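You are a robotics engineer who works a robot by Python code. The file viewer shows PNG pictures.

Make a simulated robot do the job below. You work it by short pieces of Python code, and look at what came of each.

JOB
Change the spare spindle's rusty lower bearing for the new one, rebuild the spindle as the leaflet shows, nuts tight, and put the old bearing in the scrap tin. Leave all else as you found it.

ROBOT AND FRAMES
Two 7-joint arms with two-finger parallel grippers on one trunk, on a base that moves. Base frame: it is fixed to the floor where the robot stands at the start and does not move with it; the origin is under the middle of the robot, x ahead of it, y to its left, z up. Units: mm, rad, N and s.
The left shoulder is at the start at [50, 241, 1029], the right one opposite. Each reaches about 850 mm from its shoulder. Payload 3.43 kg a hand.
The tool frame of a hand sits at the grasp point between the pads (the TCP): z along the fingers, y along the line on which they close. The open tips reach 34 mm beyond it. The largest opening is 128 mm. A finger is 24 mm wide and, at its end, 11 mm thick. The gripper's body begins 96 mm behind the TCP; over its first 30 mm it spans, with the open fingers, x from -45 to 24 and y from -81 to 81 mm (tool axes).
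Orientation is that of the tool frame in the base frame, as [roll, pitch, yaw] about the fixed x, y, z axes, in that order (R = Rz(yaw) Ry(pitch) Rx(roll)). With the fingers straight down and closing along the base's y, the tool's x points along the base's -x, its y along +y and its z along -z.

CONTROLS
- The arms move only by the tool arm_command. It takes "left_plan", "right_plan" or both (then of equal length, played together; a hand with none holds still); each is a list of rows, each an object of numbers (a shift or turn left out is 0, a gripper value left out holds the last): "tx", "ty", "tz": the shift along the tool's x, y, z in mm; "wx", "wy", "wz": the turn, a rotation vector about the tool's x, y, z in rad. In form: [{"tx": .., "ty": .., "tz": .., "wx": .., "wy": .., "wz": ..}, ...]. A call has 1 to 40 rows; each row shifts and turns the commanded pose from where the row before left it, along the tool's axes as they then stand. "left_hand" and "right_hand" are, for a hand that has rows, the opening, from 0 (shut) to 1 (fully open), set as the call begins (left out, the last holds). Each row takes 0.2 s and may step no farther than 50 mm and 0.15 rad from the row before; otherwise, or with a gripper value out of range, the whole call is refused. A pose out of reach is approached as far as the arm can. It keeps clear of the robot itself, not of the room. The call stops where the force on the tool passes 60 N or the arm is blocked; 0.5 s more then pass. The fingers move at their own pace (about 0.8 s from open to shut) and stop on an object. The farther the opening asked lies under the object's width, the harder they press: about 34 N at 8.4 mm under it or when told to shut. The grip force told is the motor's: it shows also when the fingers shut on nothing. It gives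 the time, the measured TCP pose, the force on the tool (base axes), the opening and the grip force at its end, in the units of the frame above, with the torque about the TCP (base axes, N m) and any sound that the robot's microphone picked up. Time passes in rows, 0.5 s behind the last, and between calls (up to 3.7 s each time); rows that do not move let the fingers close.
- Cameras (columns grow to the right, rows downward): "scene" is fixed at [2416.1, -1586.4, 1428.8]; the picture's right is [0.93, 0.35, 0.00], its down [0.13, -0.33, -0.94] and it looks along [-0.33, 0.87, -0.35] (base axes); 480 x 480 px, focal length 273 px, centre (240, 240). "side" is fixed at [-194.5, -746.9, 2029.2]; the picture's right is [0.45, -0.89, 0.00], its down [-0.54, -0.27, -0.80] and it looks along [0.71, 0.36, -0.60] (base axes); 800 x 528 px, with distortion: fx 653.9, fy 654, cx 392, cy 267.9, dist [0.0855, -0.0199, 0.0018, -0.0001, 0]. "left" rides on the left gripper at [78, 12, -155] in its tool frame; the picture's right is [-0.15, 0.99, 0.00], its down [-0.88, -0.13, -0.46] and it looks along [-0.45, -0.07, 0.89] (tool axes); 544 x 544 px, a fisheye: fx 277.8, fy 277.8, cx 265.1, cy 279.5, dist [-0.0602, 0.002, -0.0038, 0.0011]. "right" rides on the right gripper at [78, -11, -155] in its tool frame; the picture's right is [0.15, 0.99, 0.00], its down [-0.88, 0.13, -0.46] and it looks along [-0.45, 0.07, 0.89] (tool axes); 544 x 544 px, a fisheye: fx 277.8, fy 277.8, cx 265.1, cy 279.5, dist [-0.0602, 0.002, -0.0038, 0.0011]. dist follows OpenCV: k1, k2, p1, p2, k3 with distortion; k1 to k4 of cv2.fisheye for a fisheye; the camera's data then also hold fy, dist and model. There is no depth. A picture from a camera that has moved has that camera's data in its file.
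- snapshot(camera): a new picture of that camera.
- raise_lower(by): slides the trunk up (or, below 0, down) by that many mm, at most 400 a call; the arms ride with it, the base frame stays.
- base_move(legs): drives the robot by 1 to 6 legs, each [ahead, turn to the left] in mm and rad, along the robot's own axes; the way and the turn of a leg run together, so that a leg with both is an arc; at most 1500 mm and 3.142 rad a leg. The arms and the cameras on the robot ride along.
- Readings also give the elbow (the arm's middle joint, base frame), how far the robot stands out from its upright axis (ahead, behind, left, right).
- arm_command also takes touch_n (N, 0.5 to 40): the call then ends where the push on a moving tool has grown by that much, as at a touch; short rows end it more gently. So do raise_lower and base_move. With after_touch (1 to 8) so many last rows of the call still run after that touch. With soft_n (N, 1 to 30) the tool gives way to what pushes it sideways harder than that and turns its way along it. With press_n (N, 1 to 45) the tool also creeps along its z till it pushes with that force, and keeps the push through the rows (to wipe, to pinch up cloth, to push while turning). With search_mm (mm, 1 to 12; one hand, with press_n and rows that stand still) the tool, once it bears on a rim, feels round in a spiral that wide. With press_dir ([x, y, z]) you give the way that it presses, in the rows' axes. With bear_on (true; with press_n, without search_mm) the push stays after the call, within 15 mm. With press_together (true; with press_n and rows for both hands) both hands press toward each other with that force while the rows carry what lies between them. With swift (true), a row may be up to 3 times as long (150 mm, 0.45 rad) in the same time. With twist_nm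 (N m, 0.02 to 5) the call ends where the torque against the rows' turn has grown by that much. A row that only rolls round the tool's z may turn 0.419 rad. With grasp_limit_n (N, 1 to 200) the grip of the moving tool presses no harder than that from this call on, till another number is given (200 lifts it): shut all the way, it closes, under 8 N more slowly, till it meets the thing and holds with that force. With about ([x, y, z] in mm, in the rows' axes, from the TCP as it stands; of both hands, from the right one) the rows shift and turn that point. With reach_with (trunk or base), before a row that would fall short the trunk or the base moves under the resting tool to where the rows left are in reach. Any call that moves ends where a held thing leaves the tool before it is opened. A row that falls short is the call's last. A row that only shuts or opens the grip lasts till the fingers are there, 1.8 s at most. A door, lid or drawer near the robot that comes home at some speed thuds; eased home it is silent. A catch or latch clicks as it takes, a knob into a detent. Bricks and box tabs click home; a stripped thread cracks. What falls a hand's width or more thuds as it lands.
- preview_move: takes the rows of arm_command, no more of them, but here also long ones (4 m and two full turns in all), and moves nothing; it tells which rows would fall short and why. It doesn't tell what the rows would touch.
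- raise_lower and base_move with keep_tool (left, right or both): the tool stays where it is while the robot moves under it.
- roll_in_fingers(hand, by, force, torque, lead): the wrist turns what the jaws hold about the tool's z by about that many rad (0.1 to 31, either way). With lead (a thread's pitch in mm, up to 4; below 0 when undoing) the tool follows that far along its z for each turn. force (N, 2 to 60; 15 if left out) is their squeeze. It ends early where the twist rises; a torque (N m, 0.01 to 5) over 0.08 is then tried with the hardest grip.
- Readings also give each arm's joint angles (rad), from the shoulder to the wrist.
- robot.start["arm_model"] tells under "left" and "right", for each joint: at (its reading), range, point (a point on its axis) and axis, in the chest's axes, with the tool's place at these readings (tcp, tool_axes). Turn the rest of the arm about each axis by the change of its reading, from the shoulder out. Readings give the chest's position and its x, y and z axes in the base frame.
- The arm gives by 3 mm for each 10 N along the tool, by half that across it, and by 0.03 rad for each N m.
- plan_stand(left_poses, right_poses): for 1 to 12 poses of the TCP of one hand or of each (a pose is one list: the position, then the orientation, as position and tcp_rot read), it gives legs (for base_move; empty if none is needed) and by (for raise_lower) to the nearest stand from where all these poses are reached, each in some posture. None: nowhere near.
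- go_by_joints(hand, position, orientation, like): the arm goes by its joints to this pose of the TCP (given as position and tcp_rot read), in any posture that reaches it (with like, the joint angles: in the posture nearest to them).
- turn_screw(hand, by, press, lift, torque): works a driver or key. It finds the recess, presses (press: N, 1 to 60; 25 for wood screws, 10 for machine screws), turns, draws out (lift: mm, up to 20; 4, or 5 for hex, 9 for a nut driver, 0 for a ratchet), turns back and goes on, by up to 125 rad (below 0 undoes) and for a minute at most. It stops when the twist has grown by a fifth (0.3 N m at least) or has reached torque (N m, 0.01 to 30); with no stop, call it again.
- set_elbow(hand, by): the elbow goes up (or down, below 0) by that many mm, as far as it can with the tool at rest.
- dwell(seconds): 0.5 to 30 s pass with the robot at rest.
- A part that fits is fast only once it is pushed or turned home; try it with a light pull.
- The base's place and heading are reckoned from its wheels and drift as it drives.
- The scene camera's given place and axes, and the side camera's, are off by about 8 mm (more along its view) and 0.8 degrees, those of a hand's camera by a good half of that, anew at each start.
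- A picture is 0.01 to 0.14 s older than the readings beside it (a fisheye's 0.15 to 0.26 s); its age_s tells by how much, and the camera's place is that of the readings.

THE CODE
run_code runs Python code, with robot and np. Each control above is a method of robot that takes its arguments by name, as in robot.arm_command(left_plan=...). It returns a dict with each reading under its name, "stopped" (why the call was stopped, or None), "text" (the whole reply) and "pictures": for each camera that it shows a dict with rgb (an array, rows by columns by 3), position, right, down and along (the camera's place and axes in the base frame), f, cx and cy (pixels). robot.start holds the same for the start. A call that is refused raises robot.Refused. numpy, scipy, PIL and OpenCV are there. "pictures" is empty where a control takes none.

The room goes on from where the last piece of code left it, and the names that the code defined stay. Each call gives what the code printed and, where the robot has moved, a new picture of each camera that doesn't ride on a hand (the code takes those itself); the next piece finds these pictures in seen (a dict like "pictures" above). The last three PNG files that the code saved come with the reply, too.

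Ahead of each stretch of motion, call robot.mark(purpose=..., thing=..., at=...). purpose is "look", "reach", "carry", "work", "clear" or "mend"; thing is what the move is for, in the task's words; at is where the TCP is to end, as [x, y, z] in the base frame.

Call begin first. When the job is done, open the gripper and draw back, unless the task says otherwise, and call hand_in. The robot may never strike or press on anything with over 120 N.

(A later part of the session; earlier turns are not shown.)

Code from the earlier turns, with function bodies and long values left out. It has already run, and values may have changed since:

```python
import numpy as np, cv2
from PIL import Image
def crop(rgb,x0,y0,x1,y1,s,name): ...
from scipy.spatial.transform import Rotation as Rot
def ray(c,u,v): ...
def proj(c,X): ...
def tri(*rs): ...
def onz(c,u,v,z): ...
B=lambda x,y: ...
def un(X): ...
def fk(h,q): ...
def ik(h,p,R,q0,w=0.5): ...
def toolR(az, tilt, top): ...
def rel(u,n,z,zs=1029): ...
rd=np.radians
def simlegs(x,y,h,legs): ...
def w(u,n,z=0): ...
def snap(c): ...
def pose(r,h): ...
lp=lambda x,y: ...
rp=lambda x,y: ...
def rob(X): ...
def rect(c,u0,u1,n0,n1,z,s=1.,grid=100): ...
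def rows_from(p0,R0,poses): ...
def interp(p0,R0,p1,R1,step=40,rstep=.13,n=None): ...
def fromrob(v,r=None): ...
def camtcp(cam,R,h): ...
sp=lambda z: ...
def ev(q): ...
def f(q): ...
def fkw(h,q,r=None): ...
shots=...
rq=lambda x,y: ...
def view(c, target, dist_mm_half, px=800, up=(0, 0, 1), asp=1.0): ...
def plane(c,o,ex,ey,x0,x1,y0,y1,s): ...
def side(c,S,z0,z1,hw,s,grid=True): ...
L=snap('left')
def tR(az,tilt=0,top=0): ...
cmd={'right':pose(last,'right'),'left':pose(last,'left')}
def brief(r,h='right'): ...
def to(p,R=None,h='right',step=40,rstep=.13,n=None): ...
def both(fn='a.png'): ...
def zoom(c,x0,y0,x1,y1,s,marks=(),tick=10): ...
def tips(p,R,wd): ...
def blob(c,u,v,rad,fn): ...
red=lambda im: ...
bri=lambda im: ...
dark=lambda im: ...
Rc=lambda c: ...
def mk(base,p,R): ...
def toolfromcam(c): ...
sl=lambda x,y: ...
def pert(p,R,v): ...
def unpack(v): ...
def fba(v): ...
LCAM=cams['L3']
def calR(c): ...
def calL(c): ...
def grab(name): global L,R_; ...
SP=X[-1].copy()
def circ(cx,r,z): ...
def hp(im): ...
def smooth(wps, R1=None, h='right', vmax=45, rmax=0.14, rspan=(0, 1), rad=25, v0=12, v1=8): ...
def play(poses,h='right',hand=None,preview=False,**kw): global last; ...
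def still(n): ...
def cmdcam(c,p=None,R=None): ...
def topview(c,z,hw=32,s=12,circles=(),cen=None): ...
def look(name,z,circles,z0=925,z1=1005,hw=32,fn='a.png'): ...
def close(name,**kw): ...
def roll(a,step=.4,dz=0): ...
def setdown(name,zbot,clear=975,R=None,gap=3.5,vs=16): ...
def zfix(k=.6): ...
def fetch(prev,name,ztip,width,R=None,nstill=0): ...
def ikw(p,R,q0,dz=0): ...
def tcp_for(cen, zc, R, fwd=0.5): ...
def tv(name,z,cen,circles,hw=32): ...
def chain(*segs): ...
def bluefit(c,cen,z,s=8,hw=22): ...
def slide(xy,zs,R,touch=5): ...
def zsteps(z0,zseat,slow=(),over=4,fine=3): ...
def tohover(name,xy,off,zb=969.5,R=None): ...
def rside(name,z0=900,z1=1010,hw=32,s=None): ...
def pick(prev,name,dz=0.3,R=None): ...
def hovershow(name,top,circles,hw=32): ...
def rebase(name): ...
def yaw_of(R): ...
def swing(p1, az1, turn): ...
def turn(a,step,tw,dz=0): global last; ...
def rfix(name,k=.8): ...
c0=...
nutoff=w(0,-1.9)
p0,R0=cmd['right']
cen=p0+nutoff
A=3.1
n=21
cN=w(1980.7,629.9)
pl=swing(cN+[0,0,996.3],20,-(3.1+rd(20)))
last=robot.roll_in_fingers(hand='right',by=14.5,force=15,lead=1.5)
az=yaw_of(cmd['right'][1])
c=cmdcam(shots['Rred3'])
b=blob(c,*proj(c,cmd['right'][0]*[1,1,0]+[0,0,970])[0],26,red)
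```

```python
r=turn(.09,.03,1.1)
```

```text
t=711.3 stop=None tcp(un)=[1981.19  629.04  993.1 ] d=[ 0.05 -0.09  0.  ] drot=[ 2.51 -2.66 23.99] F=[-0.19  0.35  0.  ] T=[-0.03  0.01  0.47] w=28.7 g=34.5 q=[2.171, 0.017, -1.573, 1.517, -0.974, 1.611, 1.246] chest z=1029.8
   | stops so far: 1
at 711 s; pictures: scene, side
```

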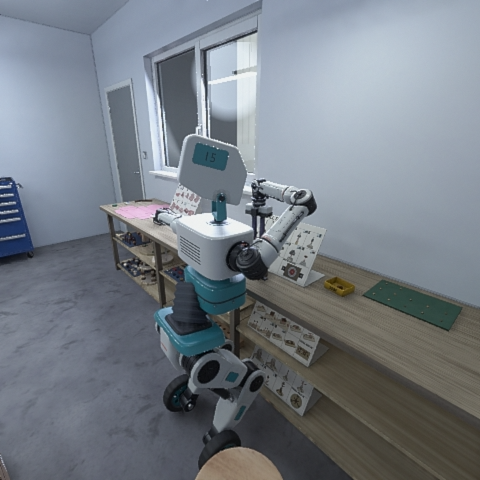

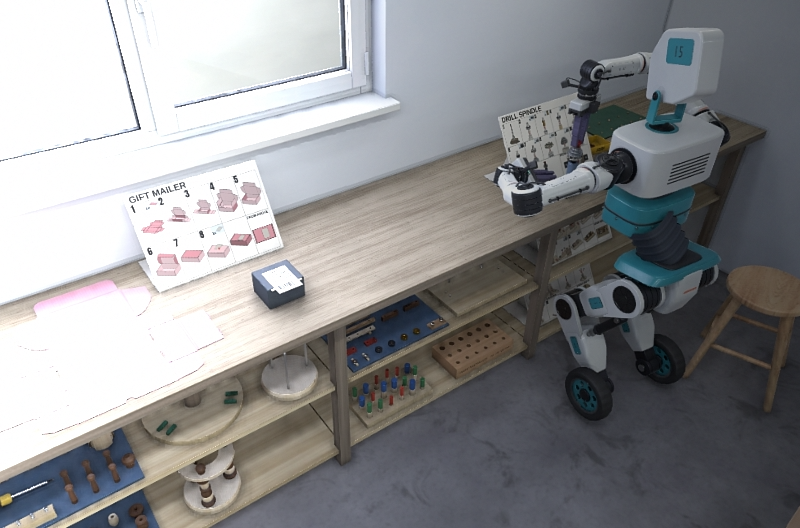

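```python
p0,R0=cmd['right'];end=w(2210,600,1040)
robot.mark(purpose='clear',thing='spindle',at=end.tolist())
play(still(2),hand=70/128)
grab('released')
Image.fromarray(np.hstack([side(L,SP,800,985,40,5),side(LCAM,SP,800,985,40,5)])).save('b.png')
pl=smooth([p0+[0,0,55],end],tR(-110),rad=30,v0=6,v1=10,rspan=(.15,1))
lp0,lR0=pose(last,'left');pll=interp(lp0,lR0,lp0-60*lR0[:,2]+[0,0,25],lR0,n=len(pl))
pl+=[pl[-1]]*2;pll+=[pll[-1]]*2
a=dict(right_plan=rows_from(p0,R0,pl),left_plan=rows_from(lp0,lR0,pll))
t=robot.preview_move(**a)['text'];print(t)
if 'every row' in t:
    last=robot.arm_command(**a,left_hand=.6,right_hand=1.0);cmd['right']=pl[-1];brief(last)
    print(un(pose(last,'left')[0]),last['left_width'],last['left_force'])
    grab('end');both('a.png')
```

```text
t=712.2 stop=None tcp(un)=[1981.19  629.04  993.1 ] d=[ 0.05 -0.09  0.  ] drot=[1.93 0.27 9.  ] F=[-0.05  0.31 -0.9 ] T=[-0.01  0.03  0.  ] w=70.2 g=0.1 q=[2.173, 0.017, -1.574, 1.517, -0.972, 1.609, 1.26] chest z=1029.8
   | stops so far: 1
tool by cam [1982.66  629.49  992.85] cmd [1981.14  629.13  993.1 ] Lcam shift [-0.62 -0.33 -1.2 ]
every row is in reach
t=715.1 stop=None tcp(un)=[2210.44  600.87 1039.9 ] d=[ 0.44  0.87 -0.1 ] drot=[-0.82  2.42  5.17] F=[0.08 0.27 0.3 ] T=[ 0.   -0.02  0.01] w=127.9 g=0.1 q=[2.211, 0.726, -1.47, 1.939, -0.913, 1.857, 0.052] chest z=1030.6
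   | stops so far: 1
[1794.43  623.07  911.9 ] 76.2 [0.3, 0.1, 0.0]
tool by cam [2210.25  600.86 1038.9 ] cmd [2210.  600. 1040.] Lcam shift [-56.38  -4.95  41.4 ]
at 715 s; pictures: scene, side, b.png, a.png
```

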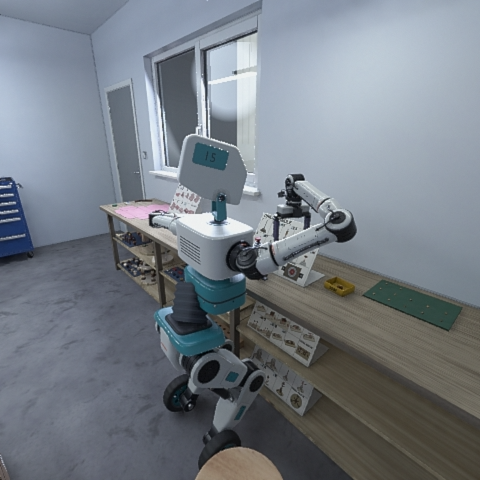

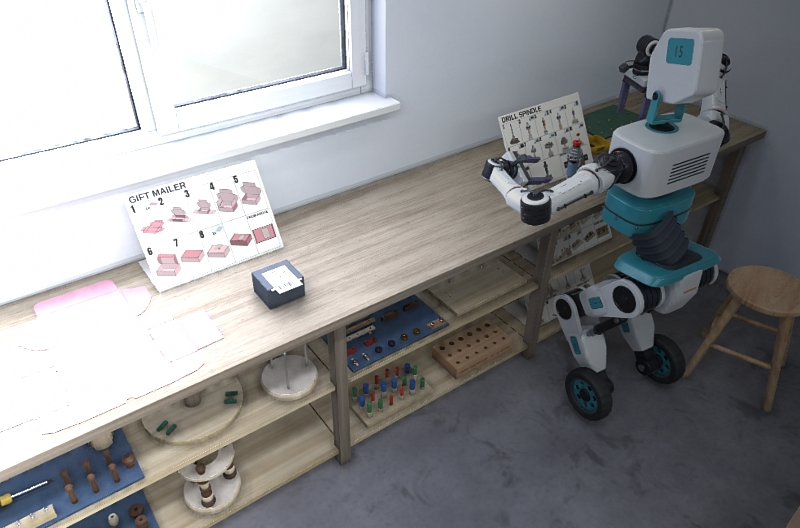

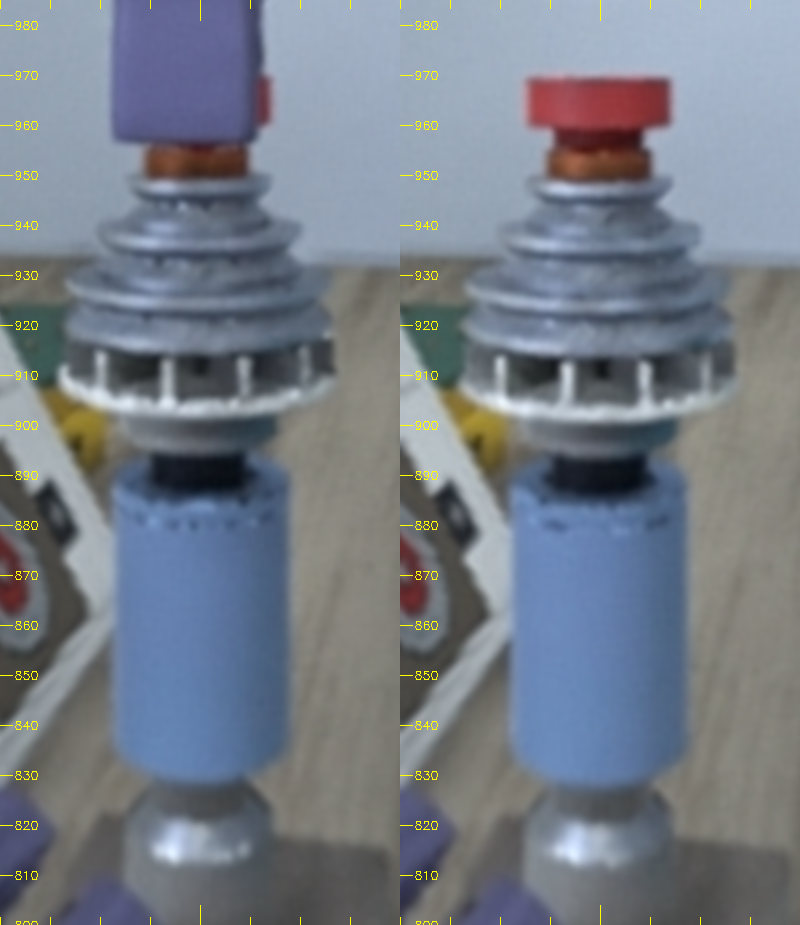

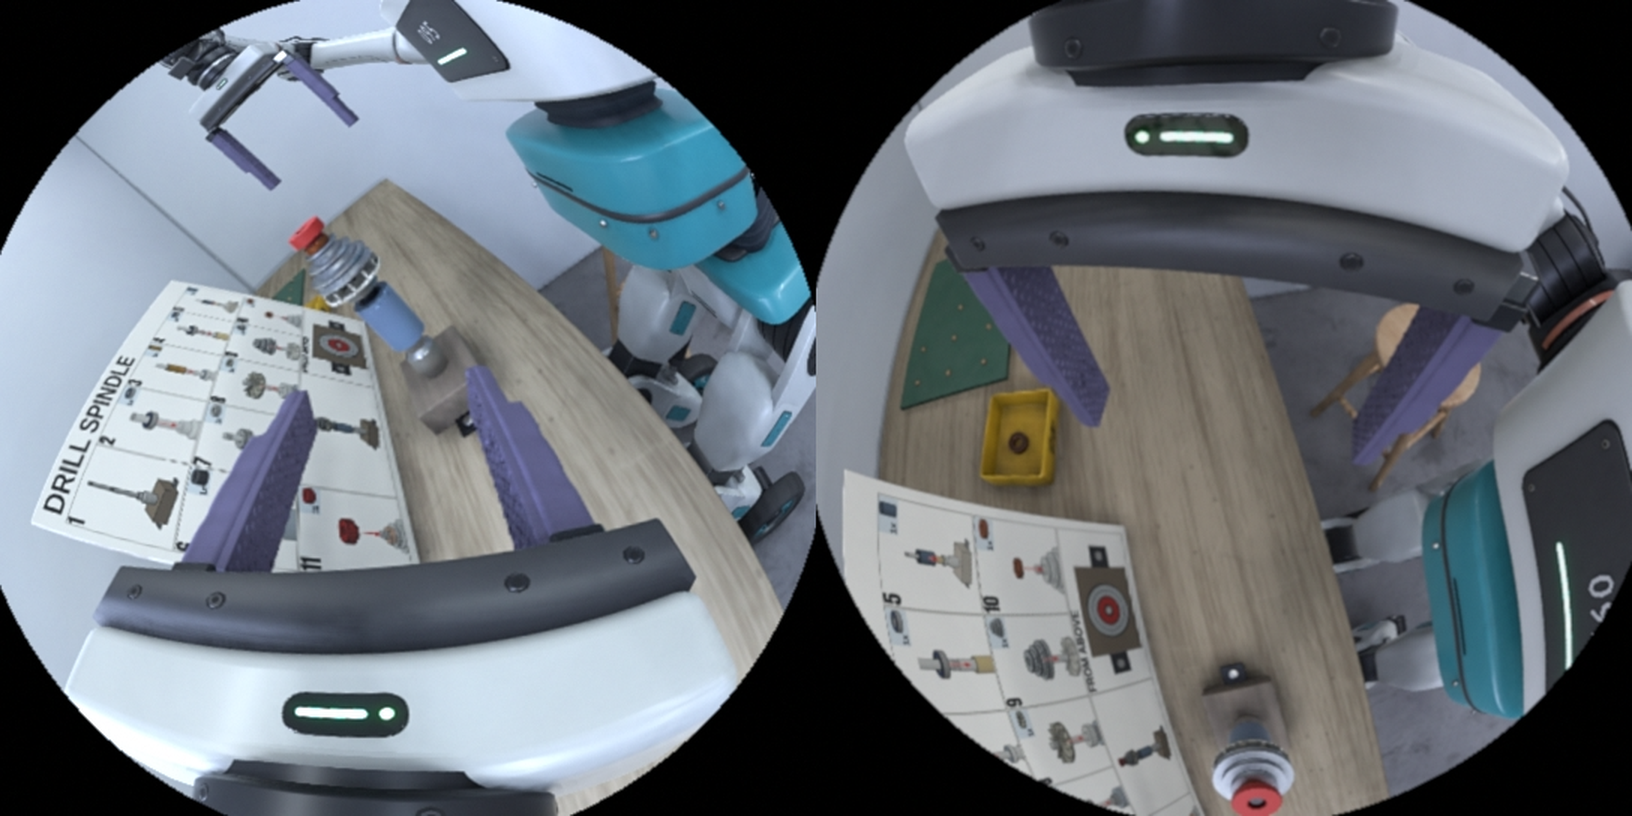

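Request:
hand_in()

```text
Handed in.
```

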